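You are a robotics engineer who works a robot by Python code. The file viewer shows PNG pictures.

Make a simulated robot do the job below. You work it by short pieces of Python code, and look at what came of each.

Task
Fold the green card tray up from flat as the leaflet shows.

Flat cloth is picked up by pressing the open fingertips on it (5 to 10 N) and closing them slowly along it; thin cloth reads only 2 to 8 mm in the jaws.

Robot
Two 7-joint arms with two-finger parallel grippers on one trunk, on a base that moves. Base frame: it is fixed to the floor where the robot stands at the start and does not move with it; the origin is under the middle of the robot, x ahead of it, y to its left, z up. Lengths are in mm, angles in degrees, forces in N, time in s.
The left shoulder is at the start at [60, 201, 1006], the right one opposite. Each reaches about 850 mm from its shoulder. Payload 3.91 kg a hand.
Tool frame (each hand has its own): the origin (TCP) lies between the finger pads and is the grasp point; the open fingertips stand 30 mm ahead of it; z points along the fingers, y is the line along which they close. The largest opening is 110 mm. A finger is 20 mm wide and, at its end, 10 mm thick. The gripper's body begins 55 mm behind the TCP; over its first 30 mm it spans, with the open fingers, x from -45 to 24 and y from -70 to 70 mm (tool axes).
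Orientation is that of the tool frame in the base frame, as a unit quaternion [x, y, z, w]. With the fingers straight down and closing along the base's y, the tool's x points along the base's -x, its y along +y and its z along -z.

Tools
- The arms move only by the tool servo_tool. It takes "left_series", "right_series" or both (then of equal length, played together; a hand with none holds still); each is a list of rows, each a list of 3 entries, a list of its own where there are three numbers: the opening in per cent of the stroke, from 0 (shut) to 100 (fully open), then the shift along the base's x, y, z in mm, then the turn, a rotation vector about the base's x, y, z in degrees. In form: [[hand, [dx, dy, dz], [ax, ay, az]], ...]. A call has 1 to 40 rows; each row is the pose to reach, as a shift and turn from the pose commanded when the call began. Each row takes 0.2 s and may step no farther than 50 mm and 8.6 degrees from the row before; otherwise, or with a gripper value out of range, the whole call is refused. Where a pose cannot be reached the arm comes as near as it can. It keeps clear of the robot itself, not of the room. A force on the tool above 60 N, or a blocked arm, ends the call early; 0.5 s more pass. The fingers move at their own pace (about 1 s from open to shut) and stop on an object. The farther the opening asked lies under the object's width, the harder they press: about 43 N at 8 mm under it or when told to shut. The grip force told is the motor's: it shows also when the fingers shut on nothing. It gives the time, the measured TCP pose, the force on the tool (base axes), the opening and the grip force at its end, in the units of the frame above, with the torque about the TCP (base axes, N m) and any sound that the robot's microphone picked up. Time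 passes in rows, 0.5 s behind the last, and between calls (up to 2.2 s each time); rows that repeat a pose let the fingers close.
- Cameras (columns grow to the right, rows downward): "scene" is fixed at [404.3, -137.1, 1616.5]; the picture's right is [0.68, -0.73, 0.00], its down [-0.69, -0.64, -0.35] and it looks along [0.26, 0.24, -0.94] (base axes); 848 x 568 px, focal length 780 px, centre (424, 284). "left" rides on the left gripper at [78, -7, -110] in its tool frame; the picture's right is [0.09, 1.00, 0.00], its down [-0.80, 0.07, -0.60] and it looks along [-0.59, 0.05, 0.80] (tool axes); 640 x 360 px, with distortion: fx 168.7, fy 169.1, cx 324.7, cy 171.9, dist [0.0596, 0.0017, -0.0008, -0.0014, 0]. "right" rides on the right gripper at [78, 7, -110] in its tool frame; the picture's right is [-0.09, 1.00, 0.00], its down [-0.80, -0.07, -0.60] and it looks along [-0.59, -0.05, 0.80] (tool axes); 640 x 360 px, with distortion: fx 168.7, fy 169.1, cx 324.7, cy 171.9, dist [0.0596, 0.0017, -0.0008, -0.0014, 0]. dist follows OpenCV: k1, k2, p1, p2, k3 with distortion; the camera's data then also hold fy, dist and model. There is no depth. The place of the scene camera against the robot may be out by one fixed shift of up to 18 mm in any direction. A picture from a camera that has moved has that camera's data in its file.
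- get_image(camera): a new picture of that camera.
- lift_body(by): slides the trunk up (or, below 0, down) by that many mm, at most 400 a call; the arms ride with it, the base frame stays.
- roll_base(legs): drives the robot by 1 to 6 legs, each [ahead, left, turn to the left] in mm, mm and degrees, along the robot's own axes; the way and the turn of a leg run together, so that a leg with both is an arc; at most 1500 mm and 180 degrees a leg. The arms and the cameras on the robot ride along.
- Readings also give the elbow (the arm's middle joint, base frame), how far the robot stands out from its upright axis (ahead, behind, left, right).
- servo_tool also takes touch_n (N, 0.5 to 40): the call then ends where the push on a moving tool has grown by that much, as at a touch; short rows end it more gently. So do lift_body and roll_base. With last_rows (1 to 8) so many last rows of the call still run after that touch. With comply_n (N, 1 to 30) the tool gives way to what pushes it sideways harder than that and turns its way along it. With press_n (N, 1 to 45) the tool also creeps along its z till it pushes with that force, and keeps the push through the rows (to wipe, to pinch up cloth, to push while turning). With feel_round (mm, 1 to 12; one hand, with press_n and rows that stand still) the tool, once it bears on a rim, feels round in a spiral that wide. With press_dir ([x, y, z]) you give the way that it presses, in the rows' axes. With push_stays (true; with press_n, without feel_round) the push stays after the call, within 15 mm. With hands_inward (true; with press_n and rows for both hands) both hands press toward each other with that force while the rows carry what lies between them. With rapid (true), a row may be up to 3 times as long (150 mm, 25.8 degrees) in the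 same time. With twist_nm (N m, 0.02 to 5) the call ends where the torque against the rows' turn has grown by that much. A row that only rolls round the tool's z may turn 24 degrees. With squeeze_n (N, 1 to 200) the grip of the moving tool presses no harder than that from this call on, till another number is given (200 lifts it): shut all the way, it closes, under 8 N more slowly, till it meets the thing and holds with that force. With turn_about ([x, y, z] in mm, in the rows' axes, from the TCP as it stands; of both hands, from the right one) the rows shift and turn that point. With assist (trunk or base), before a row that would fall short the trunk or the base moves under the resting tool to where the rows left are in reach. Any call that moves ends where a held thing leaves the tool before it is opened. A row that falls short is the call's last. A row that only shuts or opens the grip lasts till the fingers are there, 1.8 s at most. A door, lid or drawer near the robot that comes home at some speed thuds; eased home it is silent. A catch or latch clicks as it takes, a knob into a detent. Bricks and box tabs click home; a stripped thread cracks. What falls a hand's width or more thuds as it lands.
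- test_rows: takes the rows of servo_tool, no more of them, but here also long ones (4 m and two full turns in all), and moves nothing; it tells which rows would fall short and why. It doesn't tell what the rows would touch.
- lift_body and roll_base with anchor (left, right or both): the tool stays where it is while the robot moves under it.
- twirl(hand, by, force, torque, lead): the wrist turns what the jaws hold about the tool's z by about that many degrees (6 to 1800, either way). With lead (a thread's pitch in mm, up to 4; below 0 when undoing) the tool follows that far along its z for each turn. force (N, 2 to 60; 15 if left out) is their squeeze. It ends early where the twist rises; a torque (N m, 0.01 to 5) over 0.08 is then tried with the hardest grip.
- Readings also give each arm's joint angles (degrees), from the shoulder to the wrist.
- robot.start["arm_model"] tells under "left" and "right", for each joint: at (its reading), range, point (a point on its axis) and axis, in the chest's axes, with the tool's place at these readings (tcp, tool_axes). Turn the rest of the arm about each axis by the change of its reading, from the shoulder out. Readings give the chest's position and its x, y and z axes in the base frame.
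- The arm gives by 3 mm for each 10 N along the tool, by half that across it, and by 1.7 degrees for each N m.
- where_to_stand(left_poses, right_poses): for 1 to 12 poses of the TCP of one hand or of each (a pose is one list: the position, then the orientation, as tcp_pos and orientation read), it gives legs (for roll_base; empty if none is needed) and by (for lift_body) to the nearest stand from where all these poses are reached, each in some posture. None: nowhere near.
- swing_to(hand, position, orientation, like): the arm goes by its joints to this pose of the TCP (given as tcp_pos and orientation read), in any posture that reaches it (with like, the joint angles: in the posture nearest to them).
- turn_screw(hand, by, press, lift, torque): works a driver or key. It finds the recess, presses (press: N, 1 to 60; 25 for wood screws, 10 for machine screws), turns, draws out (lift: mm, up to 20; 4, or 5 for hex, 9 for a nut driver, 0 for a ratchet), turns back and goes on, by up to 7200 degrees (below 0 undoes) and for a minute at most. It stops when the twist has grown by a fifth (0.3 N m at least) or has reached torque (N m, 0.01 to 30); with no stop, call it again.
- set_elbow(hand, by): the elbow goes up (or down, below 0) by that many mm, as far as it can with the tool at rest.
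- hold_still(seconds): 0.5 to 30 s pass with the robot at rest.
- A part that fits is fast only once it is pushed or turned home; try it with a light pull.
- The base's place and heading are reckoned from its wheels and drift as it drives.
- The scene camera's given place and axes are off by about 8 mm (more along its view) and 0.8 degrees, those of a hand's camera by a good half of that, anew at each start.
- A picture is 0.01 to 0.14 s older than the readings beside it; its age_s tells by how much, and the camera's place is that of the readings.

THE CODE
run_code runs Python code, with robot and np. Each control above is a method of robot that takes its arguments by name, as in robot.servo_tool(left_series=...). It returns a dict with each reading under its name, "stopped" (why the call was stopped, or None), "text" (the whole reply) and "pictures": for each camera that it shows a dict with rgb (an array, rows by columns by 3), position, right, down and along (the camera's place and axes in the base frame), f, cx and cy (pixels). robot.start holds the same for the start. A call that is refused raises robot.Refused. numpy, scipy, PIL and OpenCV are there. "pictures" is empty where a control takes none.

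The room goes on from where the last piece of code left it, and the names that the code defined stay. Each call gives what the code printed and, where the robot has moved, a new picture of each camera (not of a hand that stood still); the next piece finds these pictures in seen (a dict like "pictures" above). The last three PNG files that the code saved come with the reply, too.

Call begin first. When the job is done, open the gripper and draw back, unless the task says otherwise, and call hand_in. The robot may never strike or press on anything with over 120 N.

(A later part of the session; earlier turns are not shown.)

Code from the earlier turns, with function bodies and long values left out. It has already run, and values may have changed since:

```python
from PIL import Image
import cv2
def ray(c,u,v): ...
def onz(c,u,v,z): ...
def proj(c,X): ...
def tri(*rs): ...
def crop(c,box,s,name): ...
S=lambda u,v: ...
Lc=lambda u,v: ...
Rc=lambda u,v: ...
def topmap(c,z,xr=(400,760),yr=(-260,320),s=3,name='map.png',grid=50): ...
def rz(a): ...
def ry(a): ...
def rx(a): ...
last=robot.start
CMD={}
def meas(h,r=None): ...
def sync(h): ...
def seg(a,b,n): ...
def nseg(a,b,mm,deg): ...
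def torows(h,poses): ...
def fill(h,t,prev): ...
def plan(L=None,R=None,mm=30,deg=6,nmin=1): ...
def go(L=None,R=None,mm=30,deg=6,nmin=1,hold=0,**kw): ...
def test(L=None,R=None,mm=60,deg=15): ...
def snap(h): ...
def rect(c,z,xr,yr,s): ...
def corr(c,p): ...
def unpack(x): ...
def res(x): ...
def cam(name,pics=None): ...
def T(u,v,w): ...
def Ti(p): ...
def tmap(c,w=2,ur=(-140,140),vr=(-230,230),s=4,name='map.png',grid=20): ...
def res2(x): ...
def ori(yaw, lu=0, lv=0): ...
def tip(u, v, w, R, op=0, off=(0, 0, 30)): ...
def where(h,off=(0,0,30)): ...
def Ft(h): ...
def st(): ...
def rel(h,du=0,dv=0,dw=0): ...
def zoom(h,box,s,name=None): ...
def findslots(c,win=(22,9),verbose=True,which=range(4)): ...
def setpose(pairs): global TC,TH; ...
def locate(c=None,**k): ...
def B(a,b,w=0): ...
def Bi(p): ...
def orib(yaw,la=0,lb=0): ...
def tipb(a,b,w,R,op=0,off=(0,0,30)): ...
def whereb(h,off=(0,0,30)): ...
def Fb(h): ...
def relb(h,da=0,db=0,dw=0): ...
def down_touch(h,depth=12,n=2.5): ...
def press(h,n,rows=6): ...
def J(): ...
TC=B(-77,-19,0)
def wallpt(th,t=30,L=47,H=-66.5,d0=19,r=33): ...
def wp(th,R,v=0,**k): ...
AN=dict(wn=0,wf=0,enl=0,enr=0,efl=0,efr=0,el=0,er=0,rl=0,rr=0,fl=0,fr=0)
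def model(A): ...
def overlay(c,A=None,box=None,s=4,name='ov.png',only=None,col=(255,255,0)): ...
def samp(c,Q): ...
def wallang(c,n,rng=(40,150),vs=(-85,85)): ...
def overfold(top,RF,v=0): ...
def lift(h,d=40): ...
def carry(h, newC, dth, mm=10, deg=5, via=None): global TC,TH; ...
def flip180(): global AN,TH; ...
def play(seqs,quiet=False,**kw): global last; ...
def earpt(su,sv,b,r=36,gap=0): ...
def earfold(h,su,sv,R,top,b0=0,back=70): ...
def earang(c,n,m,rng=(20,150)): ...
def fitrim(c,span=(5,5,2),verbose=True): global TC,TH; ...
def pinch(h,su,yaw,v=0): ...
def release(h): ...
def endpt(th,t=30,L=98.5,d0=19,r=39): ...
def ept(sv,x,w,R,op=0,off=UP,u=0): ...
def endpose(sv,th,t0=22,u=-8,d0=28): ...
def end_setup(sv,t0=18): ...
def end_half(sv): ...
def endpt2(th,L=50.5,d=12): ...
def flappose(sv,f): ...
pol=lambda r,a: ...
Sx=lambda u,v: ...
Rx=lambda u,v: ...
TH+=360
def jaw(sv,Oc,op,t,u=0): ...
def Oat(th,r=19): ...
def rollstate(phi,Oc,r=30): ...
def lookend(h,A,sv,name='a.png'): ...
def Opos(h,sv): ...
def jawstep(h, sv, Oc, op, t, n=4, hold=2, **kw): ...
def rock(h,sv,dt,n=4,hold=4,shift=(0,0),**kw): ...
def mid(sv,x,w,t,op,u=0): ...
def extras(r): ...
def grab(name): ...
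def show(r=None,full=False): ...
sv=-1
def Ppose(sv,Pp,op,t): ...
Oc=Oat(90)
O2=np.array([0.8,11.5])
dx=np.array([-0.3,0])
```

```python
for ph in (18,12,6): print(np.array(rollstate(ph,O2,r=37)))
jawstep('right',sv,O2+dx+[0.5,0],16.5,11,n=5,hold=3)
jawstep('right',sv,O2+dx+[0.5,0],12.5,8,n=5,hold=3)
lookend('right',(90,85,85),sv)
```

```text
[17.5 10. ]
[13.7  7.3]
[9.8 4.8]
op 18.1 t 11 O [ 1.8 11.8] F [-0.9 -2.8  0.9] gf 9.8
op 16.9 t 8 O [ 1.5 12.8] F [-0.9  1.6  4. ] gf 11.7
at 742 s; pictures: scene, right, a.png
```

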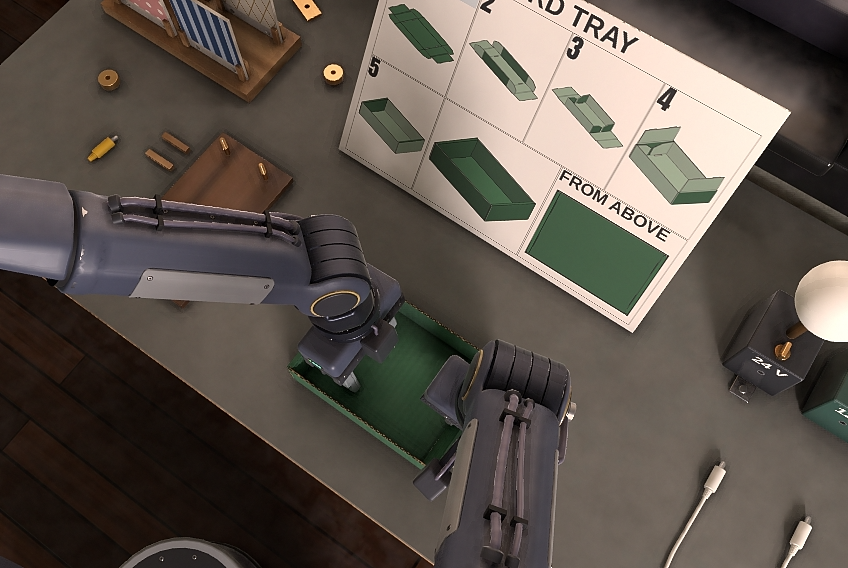

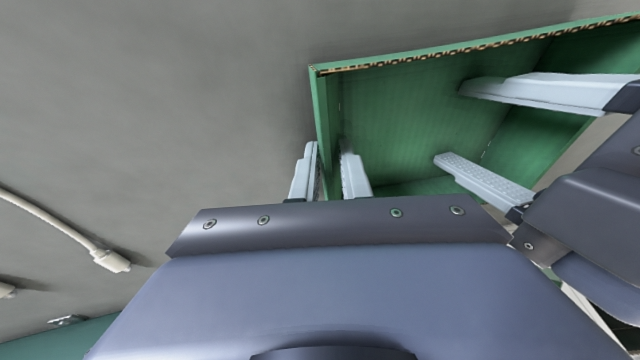

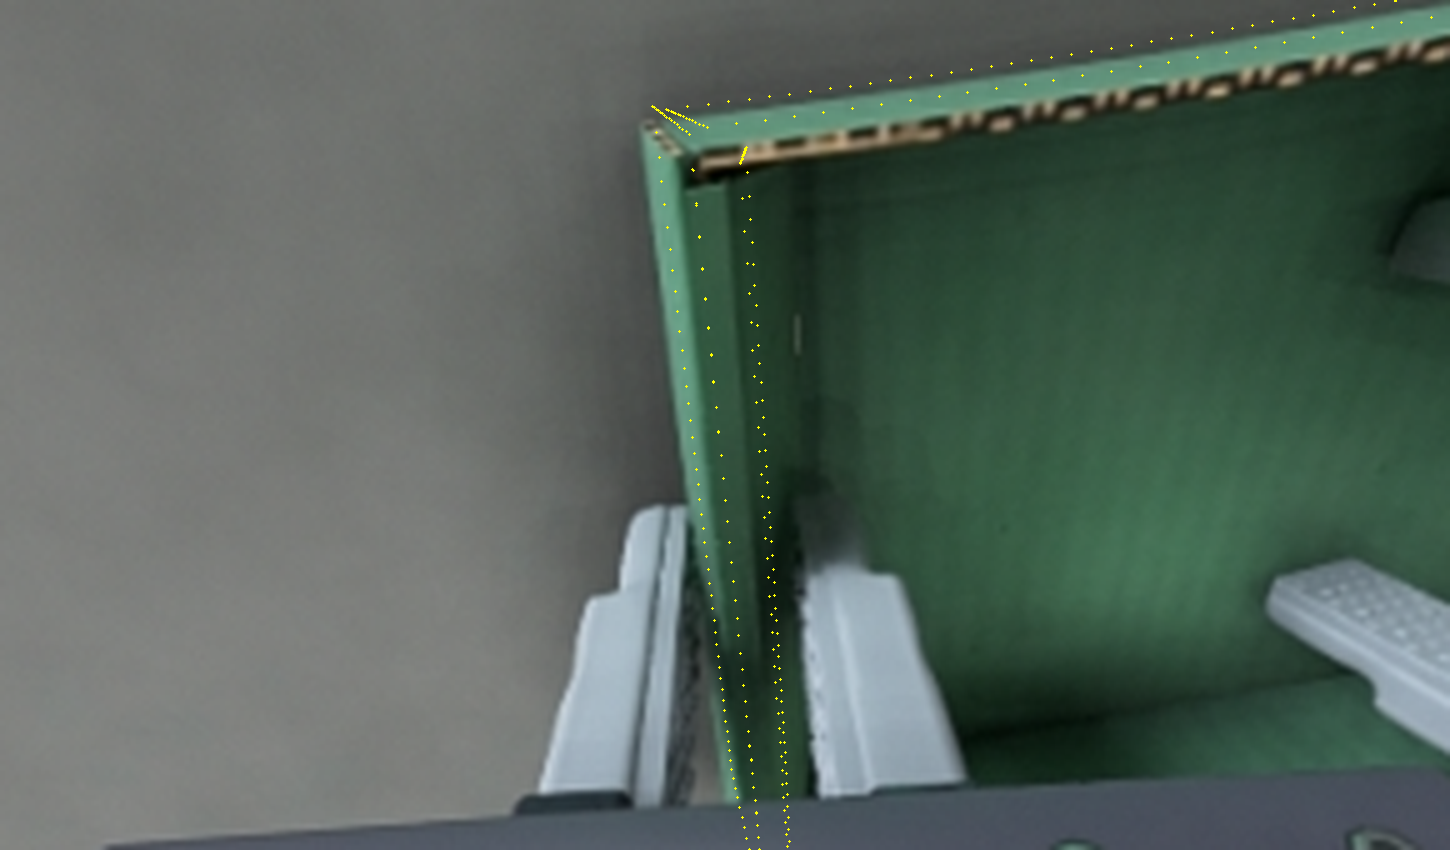

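```python
jawstep('right',sv,(0.9,11.5),22,8,n=3,hold=2)
jawstep('right',sv,(1.8,11),22,-1.5,n=6,hold=2)
jawstep('right',sv,(1.8,11),17,-1.5,n=4,hold=2)
jawstep('right',sv,(1.2,11),12,0.5,n=5,hold=3)
jawstep('right',sv,(1.0,11),8,2,n=5,hold=3)
lookend('right',(90,90,90),sv)
```

```text
op 20.3 t 8 O [ 0.2 11. ] F [ 0.6 -4.6 -0.8] gf 2.7
op 25.6 t -1.5 O [ 2.1 11. ] F [-0.8  0.   0.5] gf 0.7
  stopped: stopped in row 2 (right hand): the held thing left the tool; the comma
op 20.0 t -1.5 O [ 1.  10.8] F [-1.  -0.3 -0.2] gf 0.9
op 13.2 t 0.5 O [ 1.7 12.8] F [-0.2  4.7  1.5] gf 7.4
  stopped: stopped in row 8 (right hand): the held thing left the tool; the comma
op 8.4 t 2 O [ 2.9 13. ] F [-0.5 -0.  -0.1] gf 0.4
at 751 s; pictures: scene, right, a.png
```

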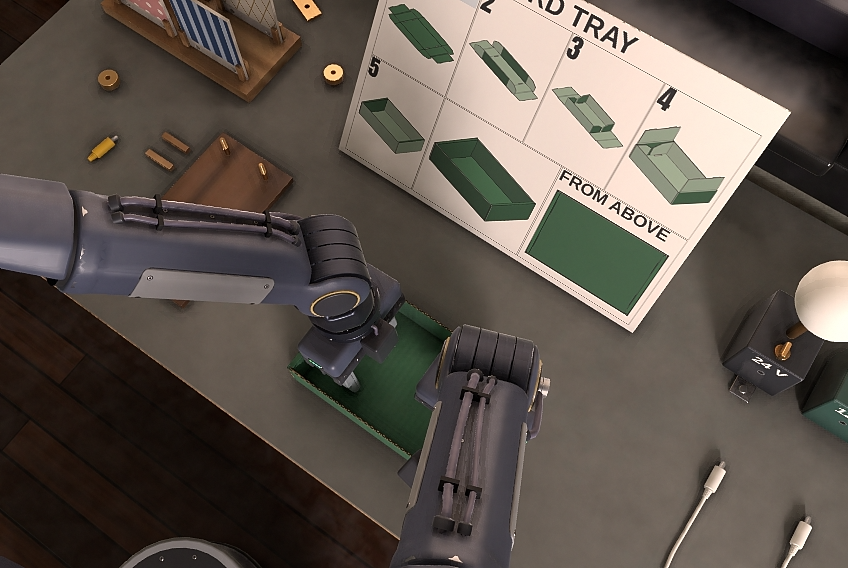

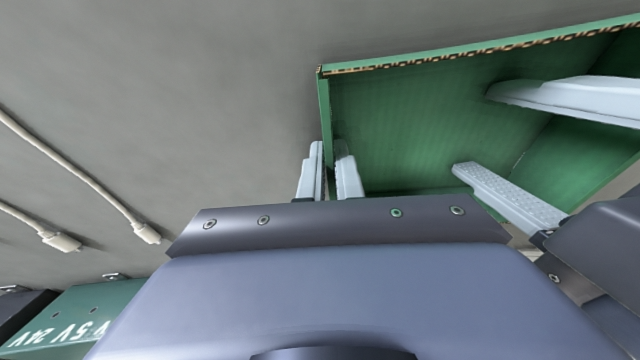

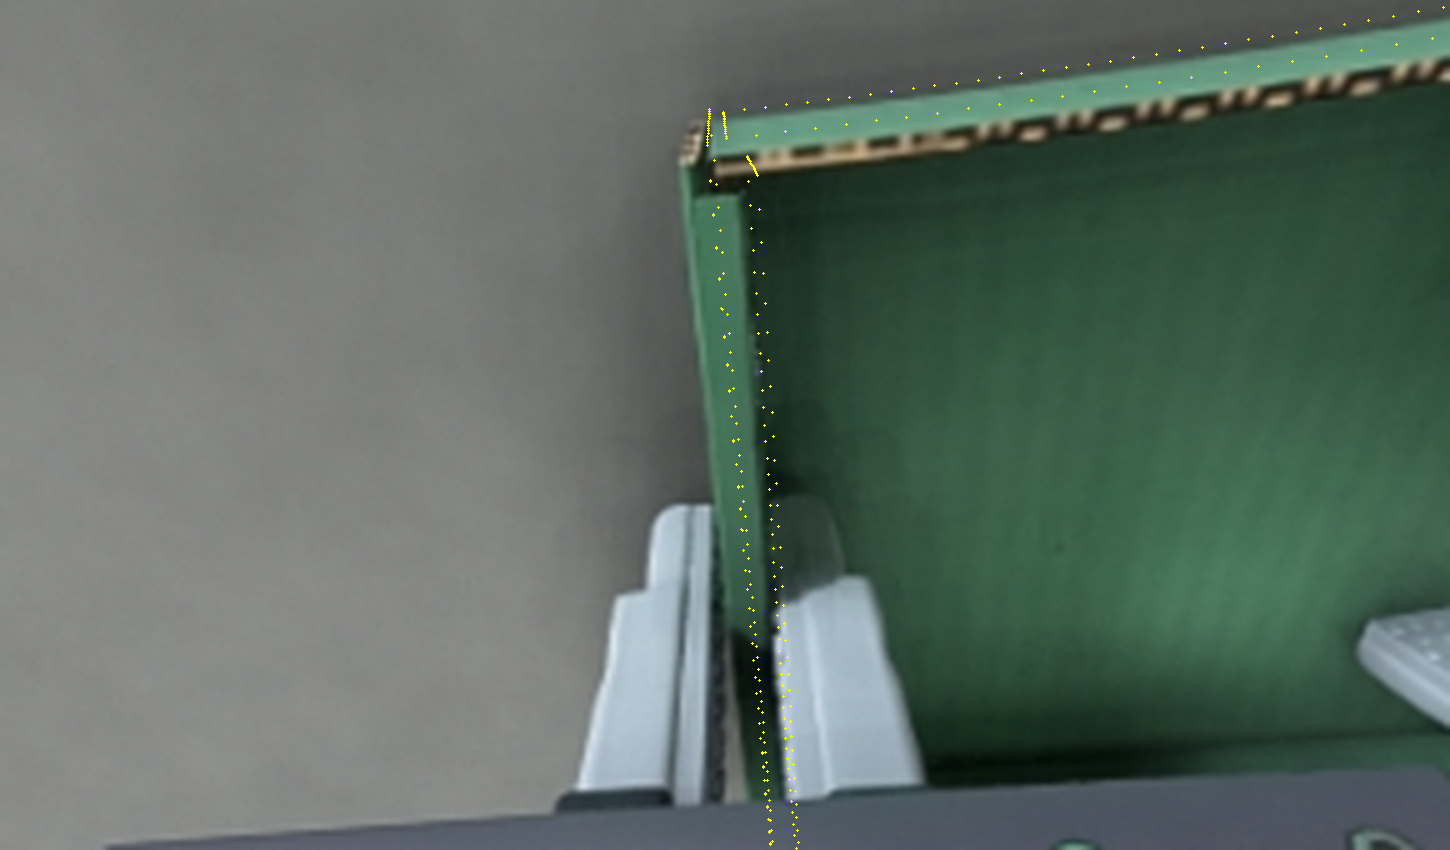

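```python
print(last['text'][:900])
go(R=mid(sv,-1.2,9,0.3,12),nmin=3,hold=2)
go(R=(None,None,0),nmin=5,hold=5,squeeze_n=15); print(last['right_opening'],last['right_grip_force'],Ft('right'),last['right_moment'])
go(R=(None,None,0),nmin=2,hold=5,squeeze_n=25); print(last['right_opening'],last['right_grip_force'],Ft('right'),last['right_moment'])
go(R=(None,None,25),nmin=4,hold=2,squeeze_n=15)
go(R=[rel('right',0,0,70),tip(-20,-220,170,ori(0,0,-15),55)],mm=12)
lift('left',90)
Lv=ori(-90,0,15)
go(L=[tip(0,-110,62,Lv,100)],hold=3)
AN.update(er=90,rr=90,fr=90)
cl=grab('left'); crop(cl,(190,30,470,200),6,'a.png'); overlay(cl,box=(190,30,470,200),s=6,name='b.png',only=['fr','s2','s3'])
```

```text
t: 750.7
left_tcp_pos: [552.1, 64.8, 792.7]
left_orientation: [0.658, 0.75, -0.045, 0.053]
left_ft_force: [0.6, 0.7, 14.5]
left_mean force: [0.1, 0.98, 14.82]
left_still pressing with: 14
left_moment: [0.15, 0.1, -0.03]
left_opening: 59.8
left_grip_force: 0.2
left_joint angles: [-5.7, 57.5, 9.6, 80.0, -28.1, 47.7, -51.8]
left_elbow: [342.4, 236.2, 1186.0]
right_tcp_pos: [567.8, -71.7, 803.5]
right_orientation: [-0.066, 0.998, 0.005, -0.002]
right_ft_force: [-0.5, -0.1, -0.1]
right_mean force: [-0.3, 3.04, 1.92]
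right_moment: [0.01, -0.02, 0.01]
right_opening: 8.4
right_grip_force: 0.4
right_joint angles: [-13.4, 59.4, 0.1, 73.2, -23.5, 54.5, 20.9]
right_elbow: [343.7, -196.4, 1190.1]
right joints allow a turn about the tool's z of: [190.0, -210.0]
trunk travel left (down, up): [-449.0, 141.0]
robot x, y, heading: [-0.7, 3.1, 0.0]
stands out: [623.0, 287.0, 308.0, 287.0]
chest position: [
6.2 13.8 [-0.5 -2.   2.9] [-0.12, 0.18, 0.01]
6.0 24.8 [-1.1 -2.4  1.4] [-0.07, -0.15, 0.02]
at 767 s; pictures: scene, right, left, a.png, b.png
```

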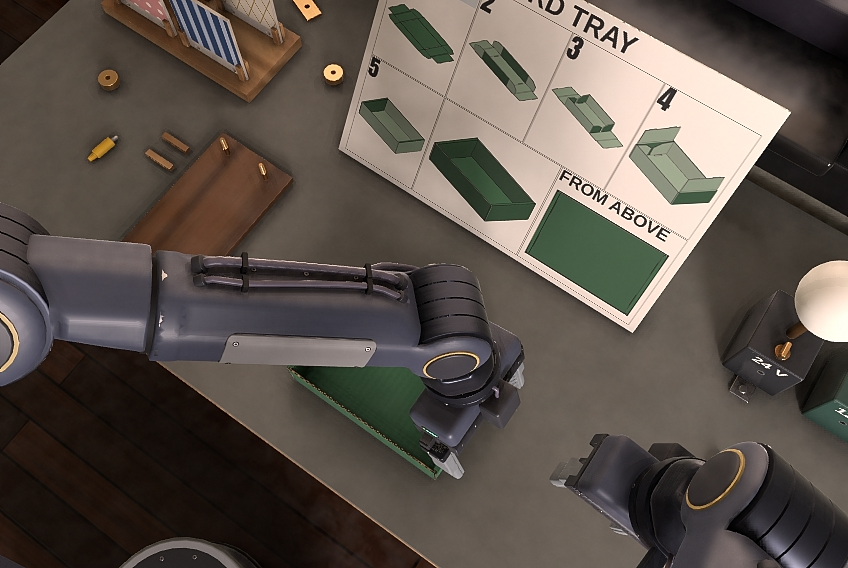

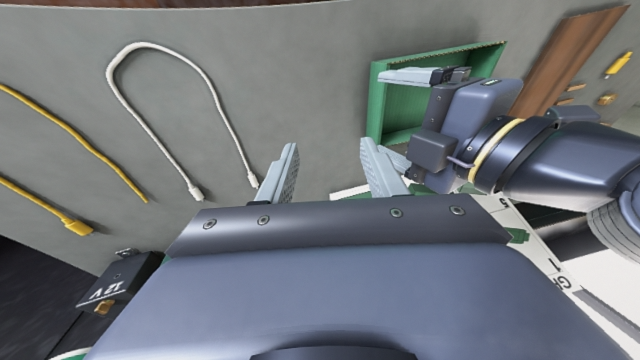

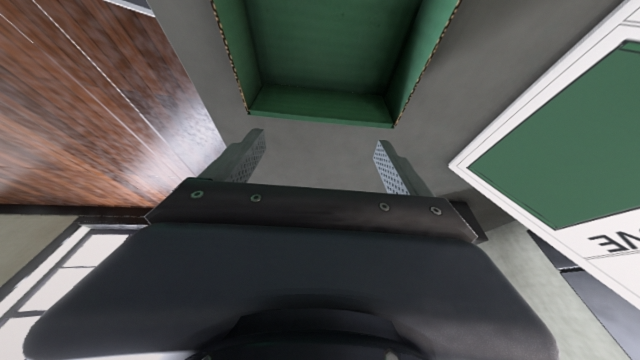

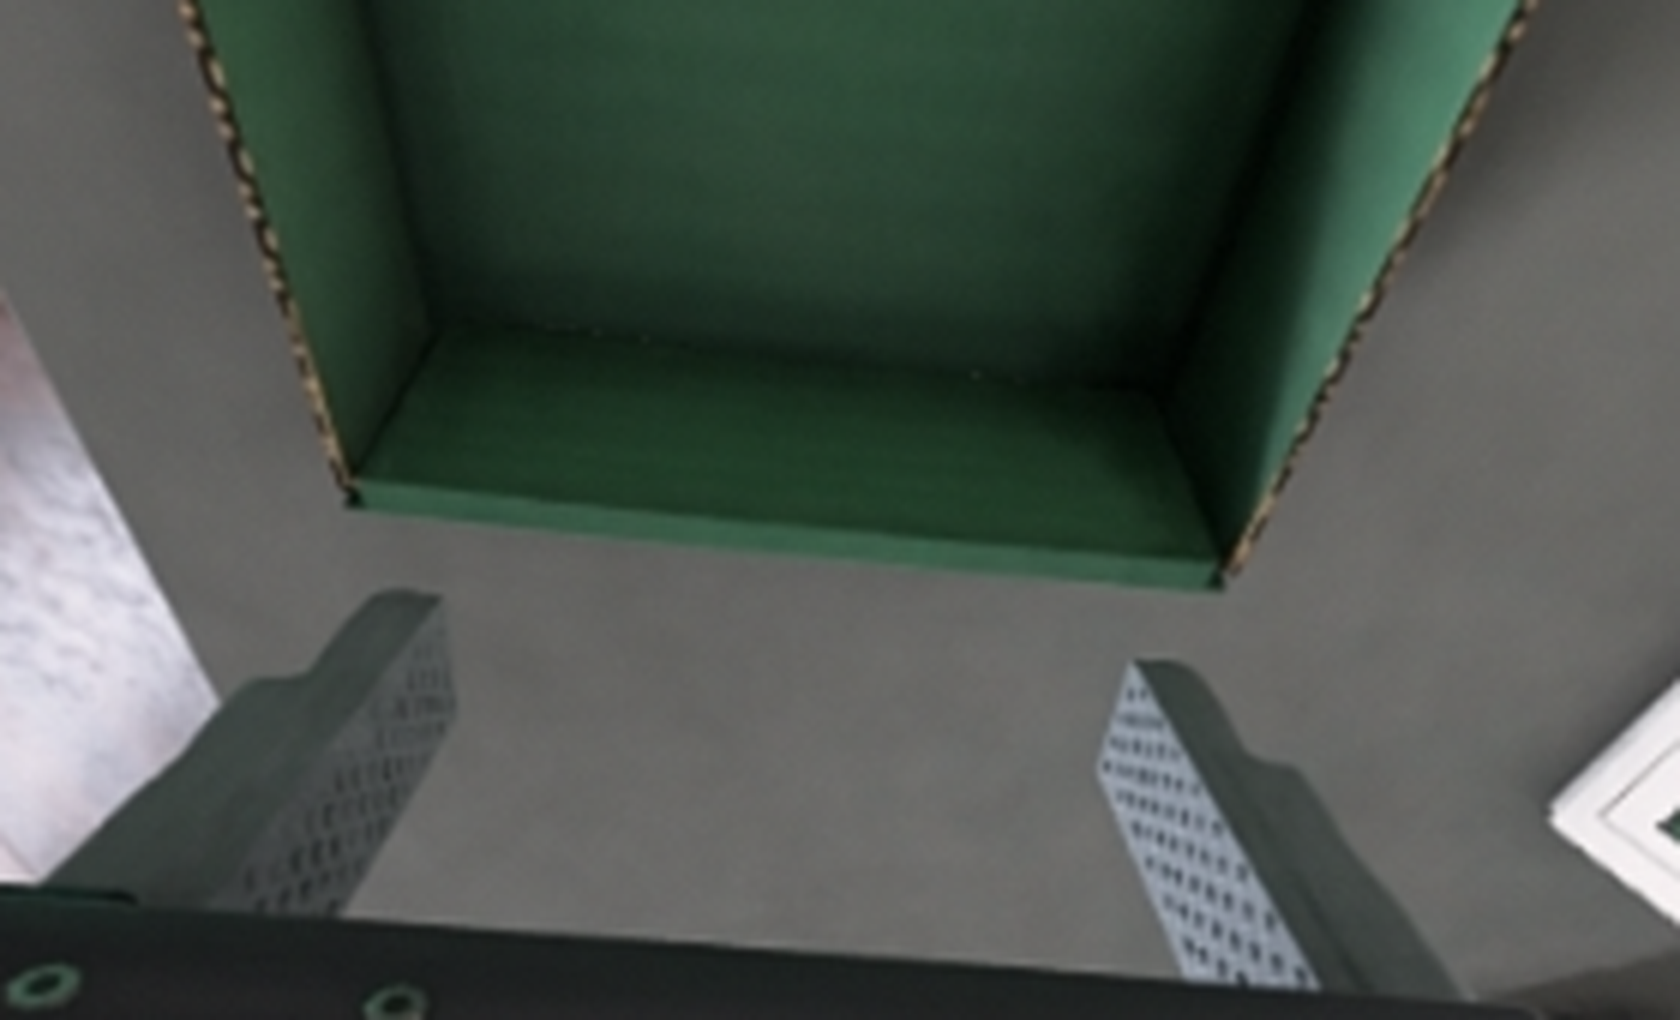

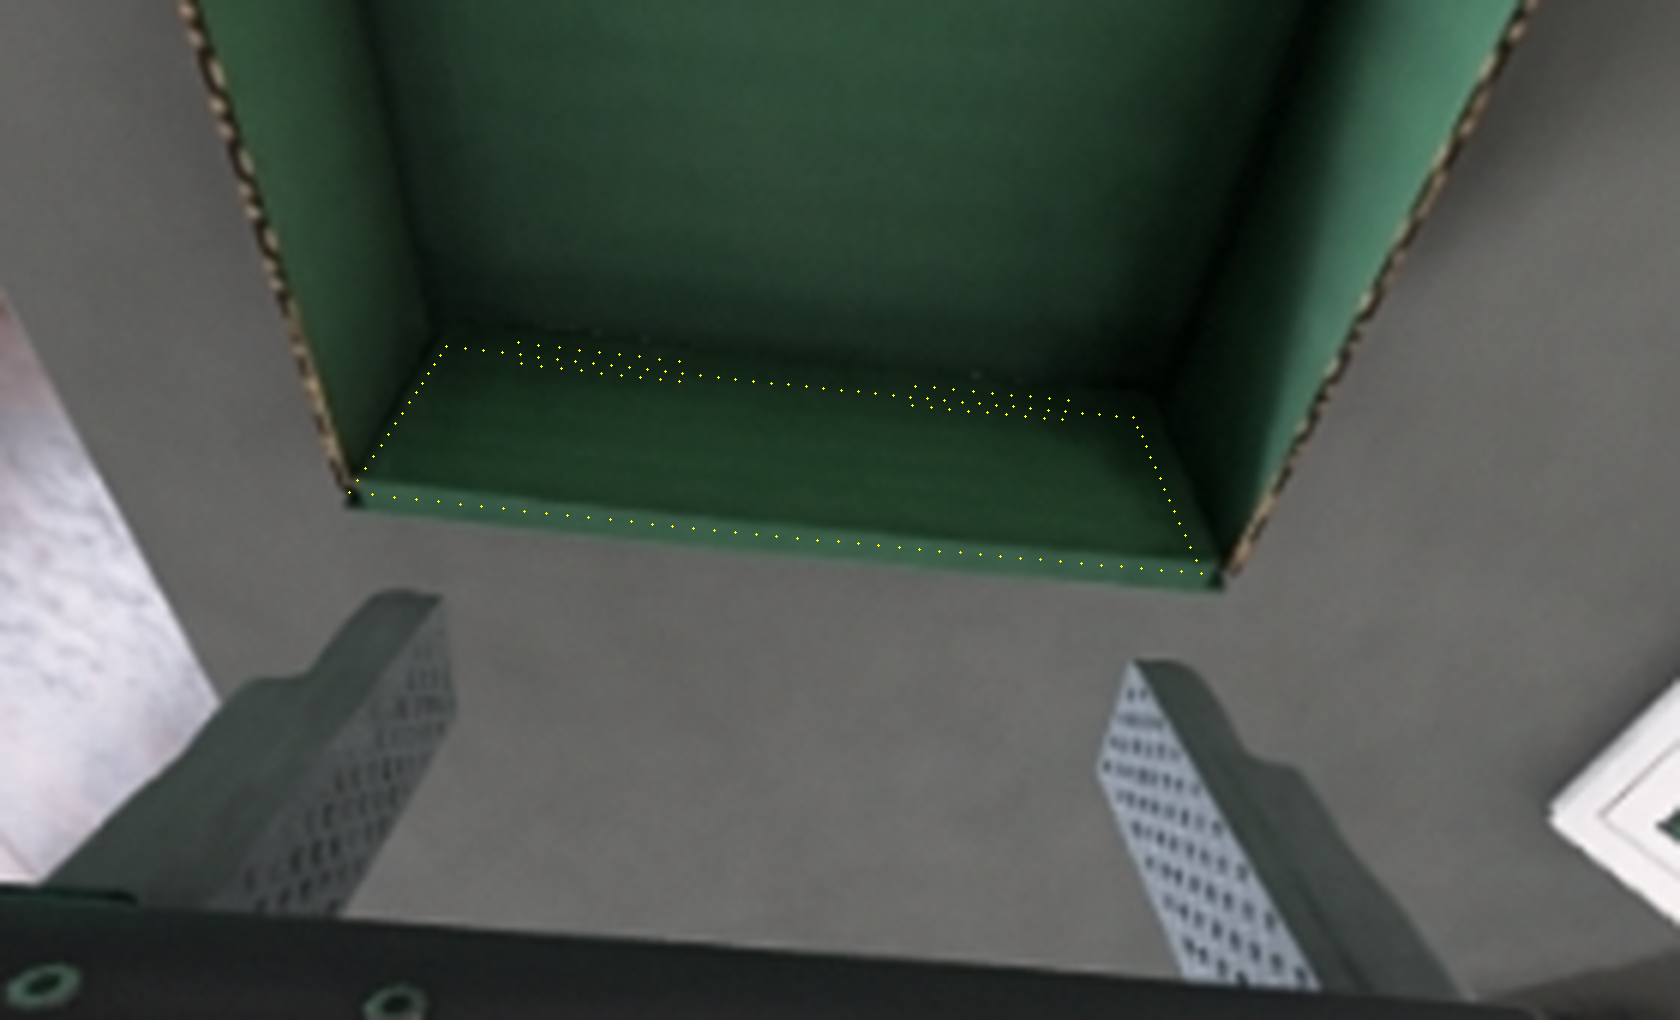

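```python
def endview(h,sv,N=4):
    K='L' if h=='left' else 'R'
    R=ori(90*sv,0,-38*sv)
    w=[tip(0,sv*140,110,R,100),tip(0,sv*145,40,R,100)]
    r=test(**{K:w})
    if 'every row' not in r['text']: return None
    go(**{K:w},mm=20,hold=3)
    cs=[grab(h) for _ in range(N)]; c=cs[0]; c['rgb']=np.mean([x['rgb'].astype(float) for x in cs],0)
    go(**{K:w[0]},mm=20)
    return c
def flapmap(c,sv,x=-6,s=12,gain=2.2):
    us=np.arange(-70,70,1/s); ws=np.arange(14,-12,-1/s); Uu,Ww=np.meshgrid(us,ws)
    uv=proj(c,TC+np.c_[Uu.ravel(),np.full(Uu.size,sv*(96+x)),Ww.ravel()]@rz(TH).T).astype(np.float32)
    o=cv2.remap(c['rgb'].astype(np.float32),uv[:,0].reshape(Uu.shape),uv[:,1].reshape(Uu.shape),cv2.INTER_CUBIC)
    return Image.fromarray(np.clip(o*gain,0,255).astype(np.uint8))
go(R=[tipb(-120,-360,190,orib(0,0,-10),55)])
vR=endview('left',-1)
go(L=[tip(0,0,130,ori(-60),60),tipb(-80,330,170,orib(-45),30)])
go(R=[tip(0,-100,130,ori(60),60),tip(0,30,120,ori(90,0,-15),100)])
vL=endview('right',1)
W=Image.new('RGB',(1680,640))
if vR: W.paste(flapmap(vR,-1),(0,0))
if vL: W.paste(flapmap(vL,1),(0,320))
W.save('a.png')
```

```text
every row is in reach
every row is in reach
at 787 s; pictures: scene, right, left, a.png
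```

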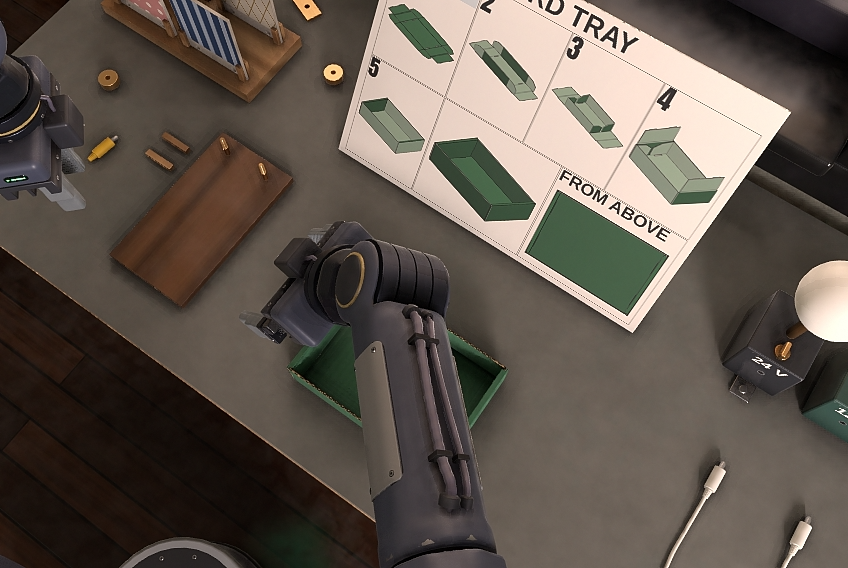

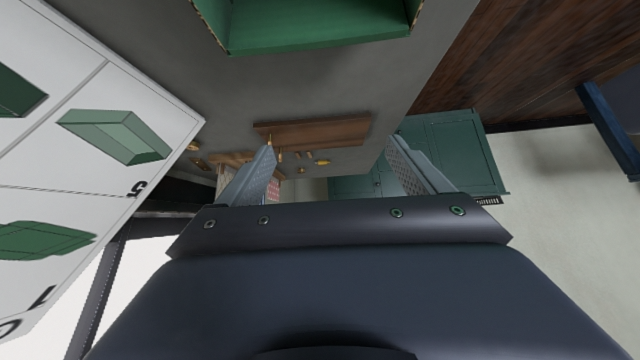

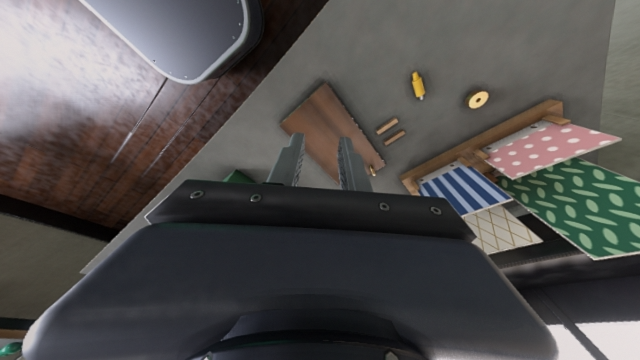

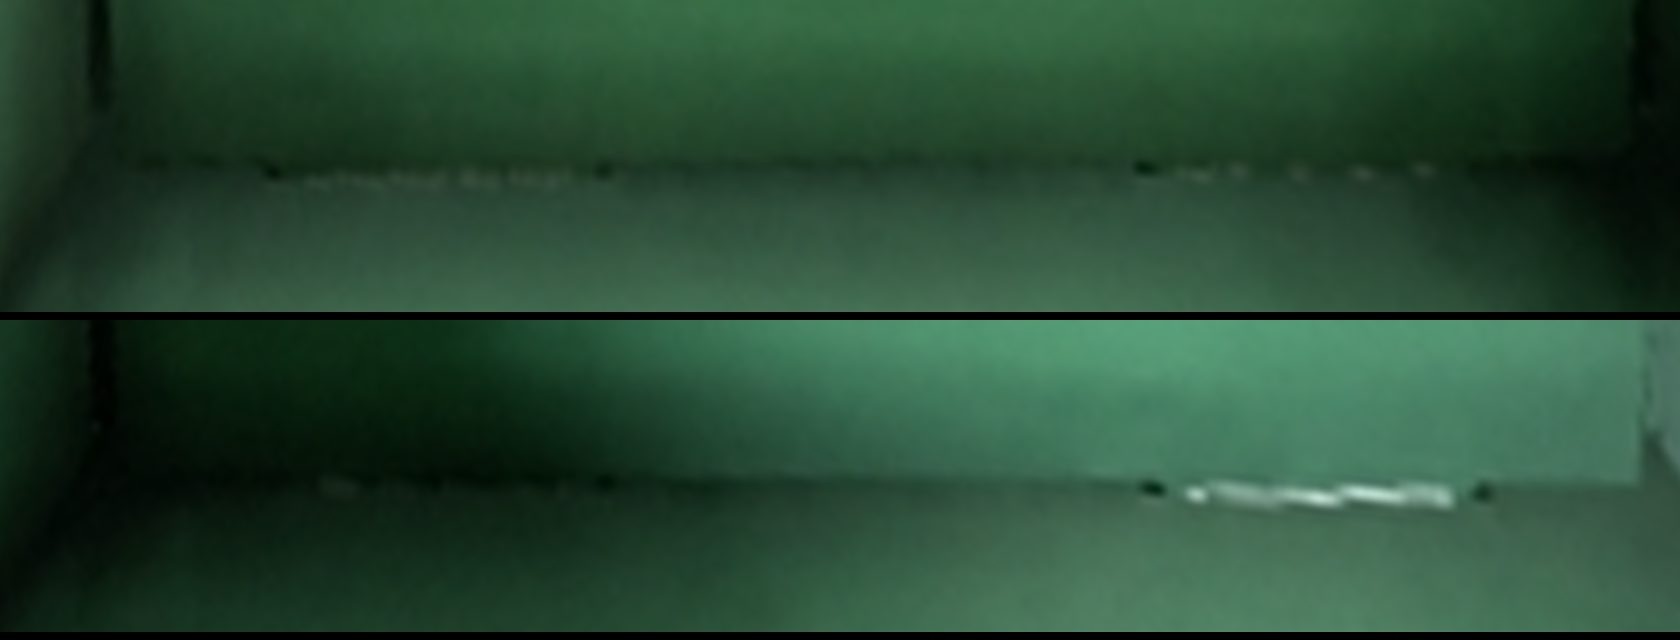

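```python
go(R=[tip(0,0,140,ori(90,0,-25),100),tipb(-40,-330,200,orib(90,0,-40),100)])
c=grab('scene'); fitrim(c); crop(c,(270,255,530,495),5,'c.png')
Rt=ori(-90,0,85)
Lup=tip(-67.5,0,230,ori(-90),0); Ltilt=tip(-67.5,30,240,Rt,0)
Rl=ori(90,0,-60)
test(L=[tip(-60,120,130,ori(-70),30),tip(-67.5,0,20,ori(-90),30),Lup,Ltilt],R=[None,None,None,None,tip(0,-30,335,Rl,100),tip(0,-30,215,Rl,100)])
```

```text
fit 1.0 2.5 -0.4 score 16.2 3.2 centre [-20.5 -10.    0. ] -0.6
every row is in reach
at 791 s; pictures: scene, right, c.png
```

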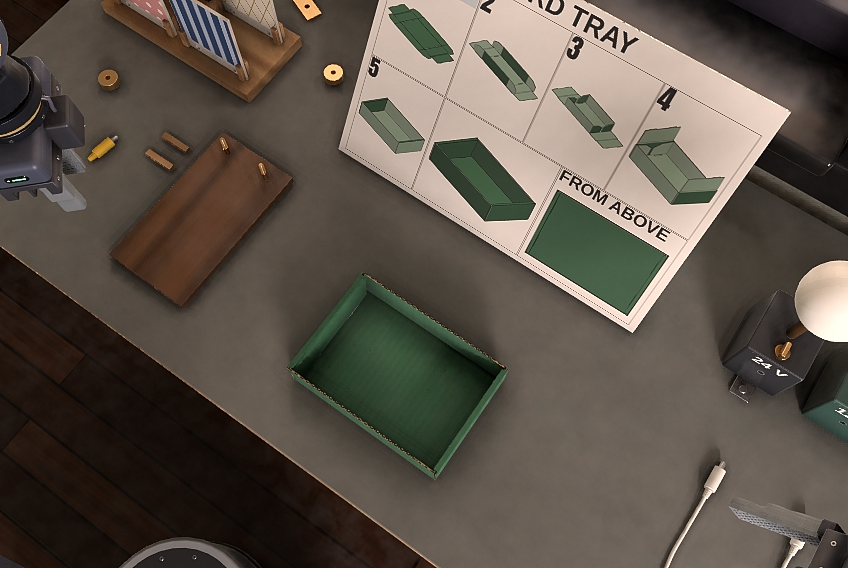

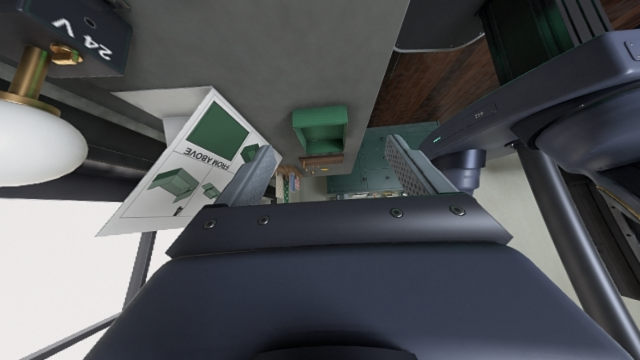

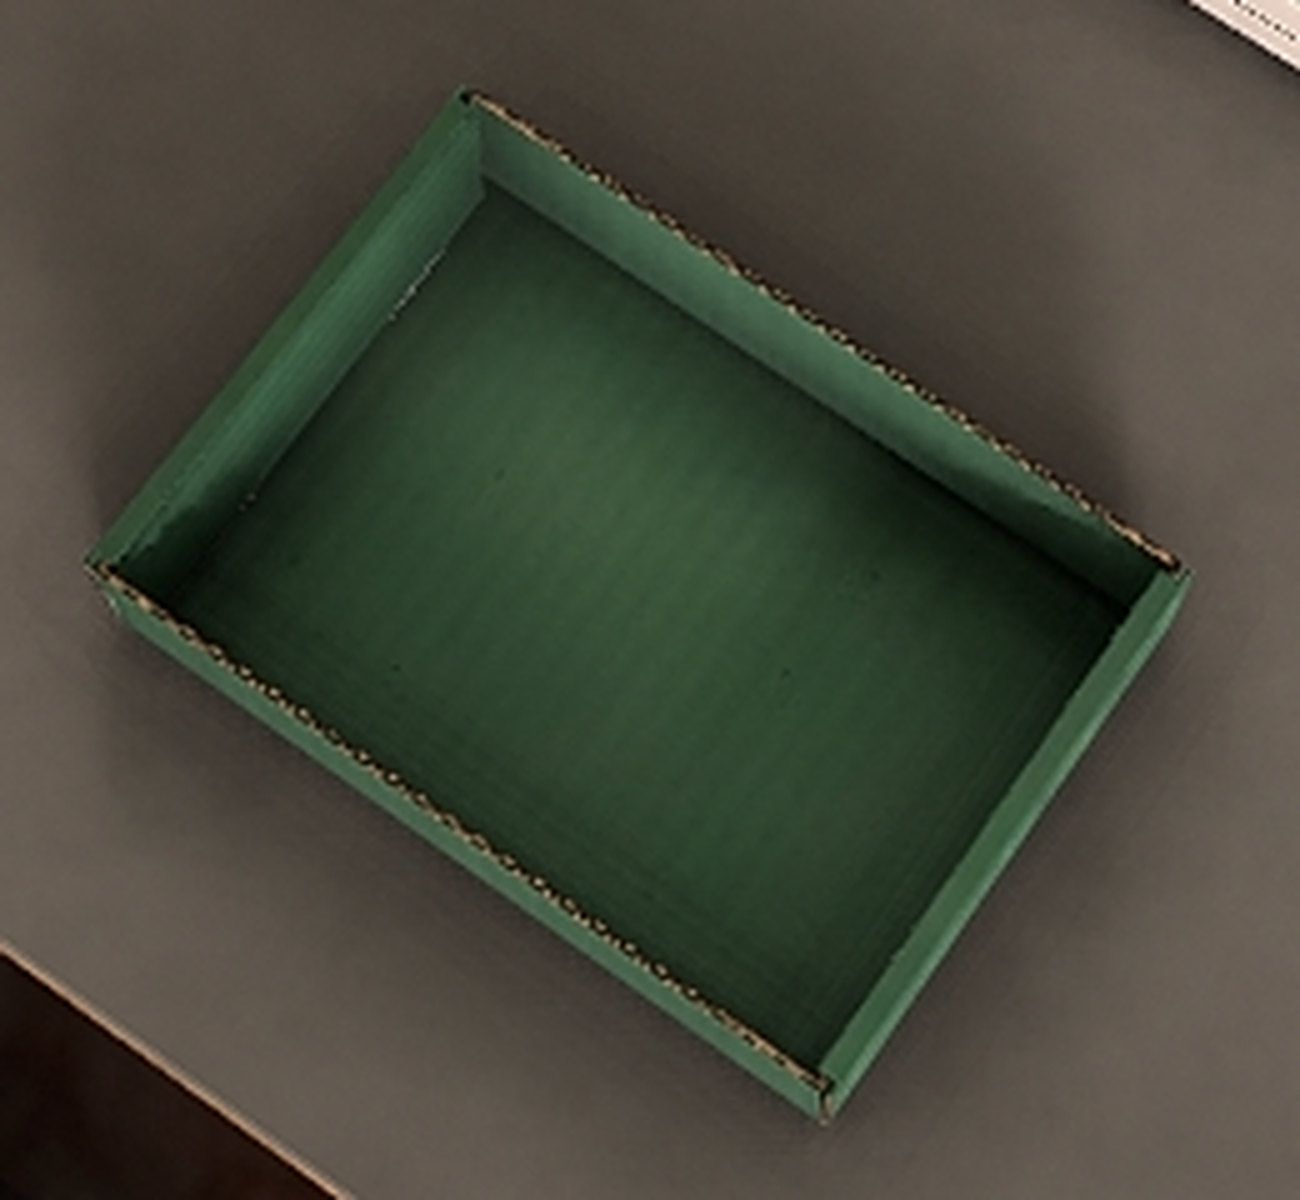

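```python
TCs,THs=TC.copy(),TH
go(L=tip(-60,120,130,ori(-70),30))
pinch('left',-1,-90)
Lg=[x.copy() if hasattr(x,'copy') else x for x in CMD['left']]
go(L=tip(-67.5,0,45,ori(-90),0),mm=4,hold=2); print(last['left_opening'],Fb('left'))
go(L=Lup,mm=15); go(L=Ltilt,mm=15,deg=4,hold=2); print(last['left_opening'],Fb('left'))
go(R=[tip(0,-120,320,Rl,100)],mm=25); go(R=[tip(0,-45,345,Rl,100)],mm=12,hold=3)
def avg(h,N=4):
    cs=[grab(h) for _ in range(N)]; c=cs[0]; c['rgb']=np.mean([x['rgb'].astype(float) for x in cs],0).astype(np.uint8); return c
u1=avg('right'); crop(u1,(220,0,440,200),6,'a.png')
```

```text
pinch 1.6 [-0.3  0.  -0.5]
1.6 [ 0.8  0.7 -0.3]
1.6 [ 0.5  0.7 -0.3]
at 815 s; pictures: scene, right, left, a.png
```

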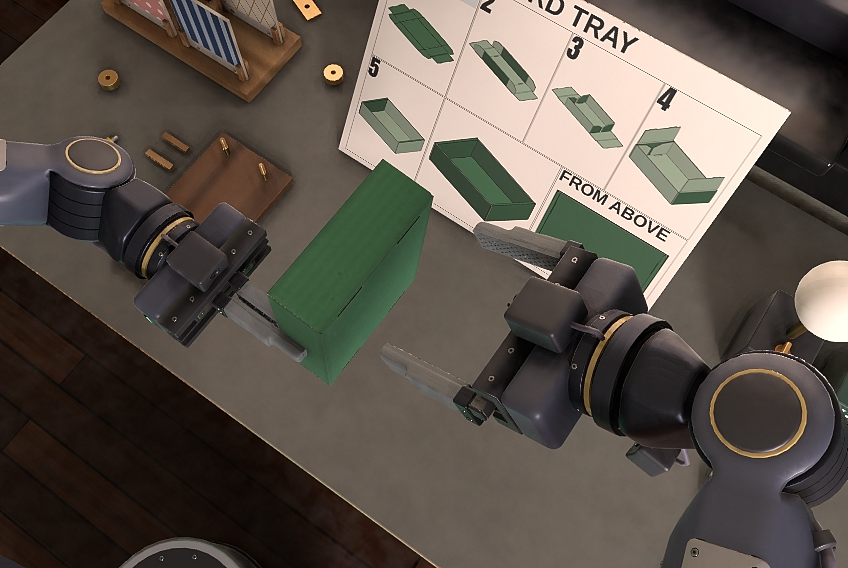

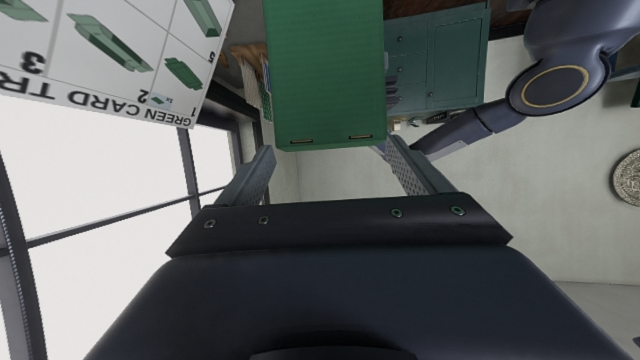

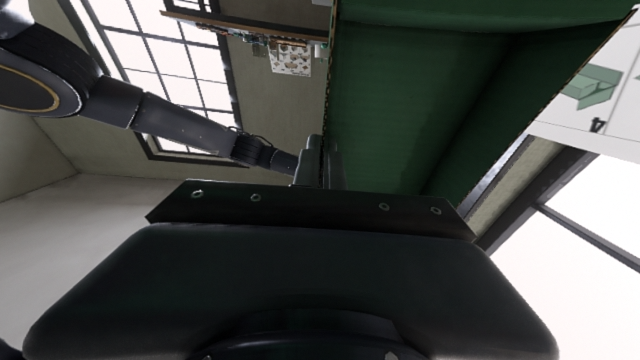

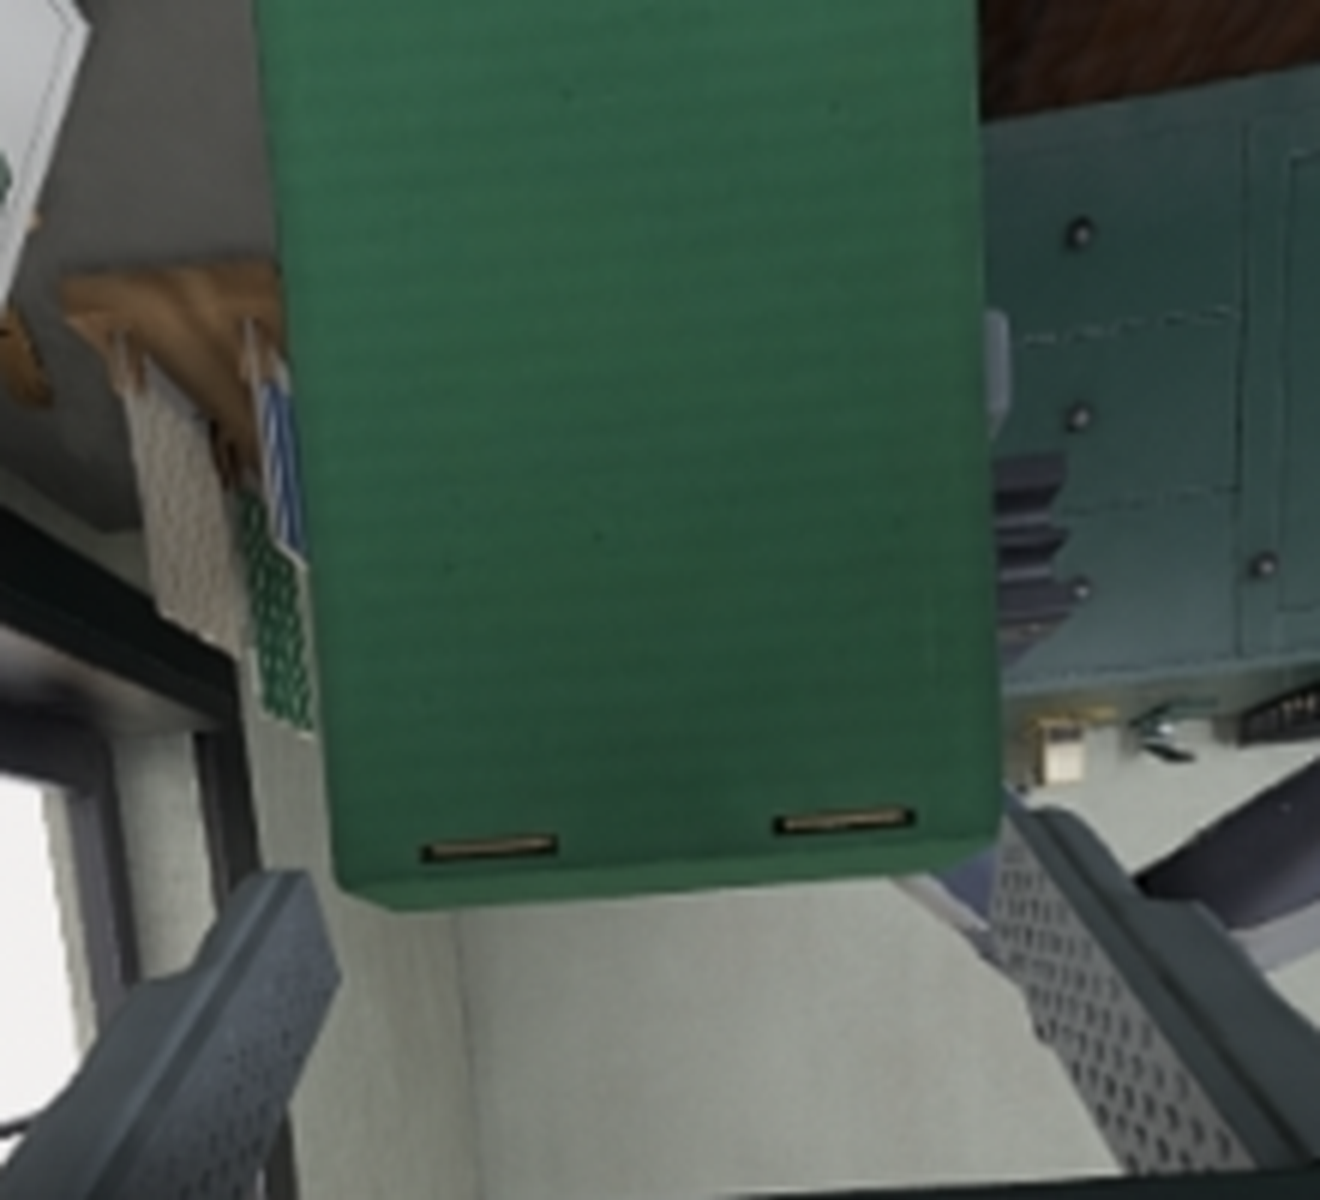

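```python
go(R=[tip(0,-40,160,Rl,100)],mm=15,hold=3)
u2=avg('right')
W=Image.new('RGB',(1500,1000))
W.paste(Image.fromarray(u1['rgb']).crop((260,110,410,160)).resize((1500,500),Image.LANCZOS),(0,0))
W.paste(Image.fromarray(u2['rgb']).crop((260,110,410,160)).resize((1500,500),Image.LANCZOS),(0,500))
W.save('a.png')
```

```text
at 818 s; pictures: scene, right, a.png
```

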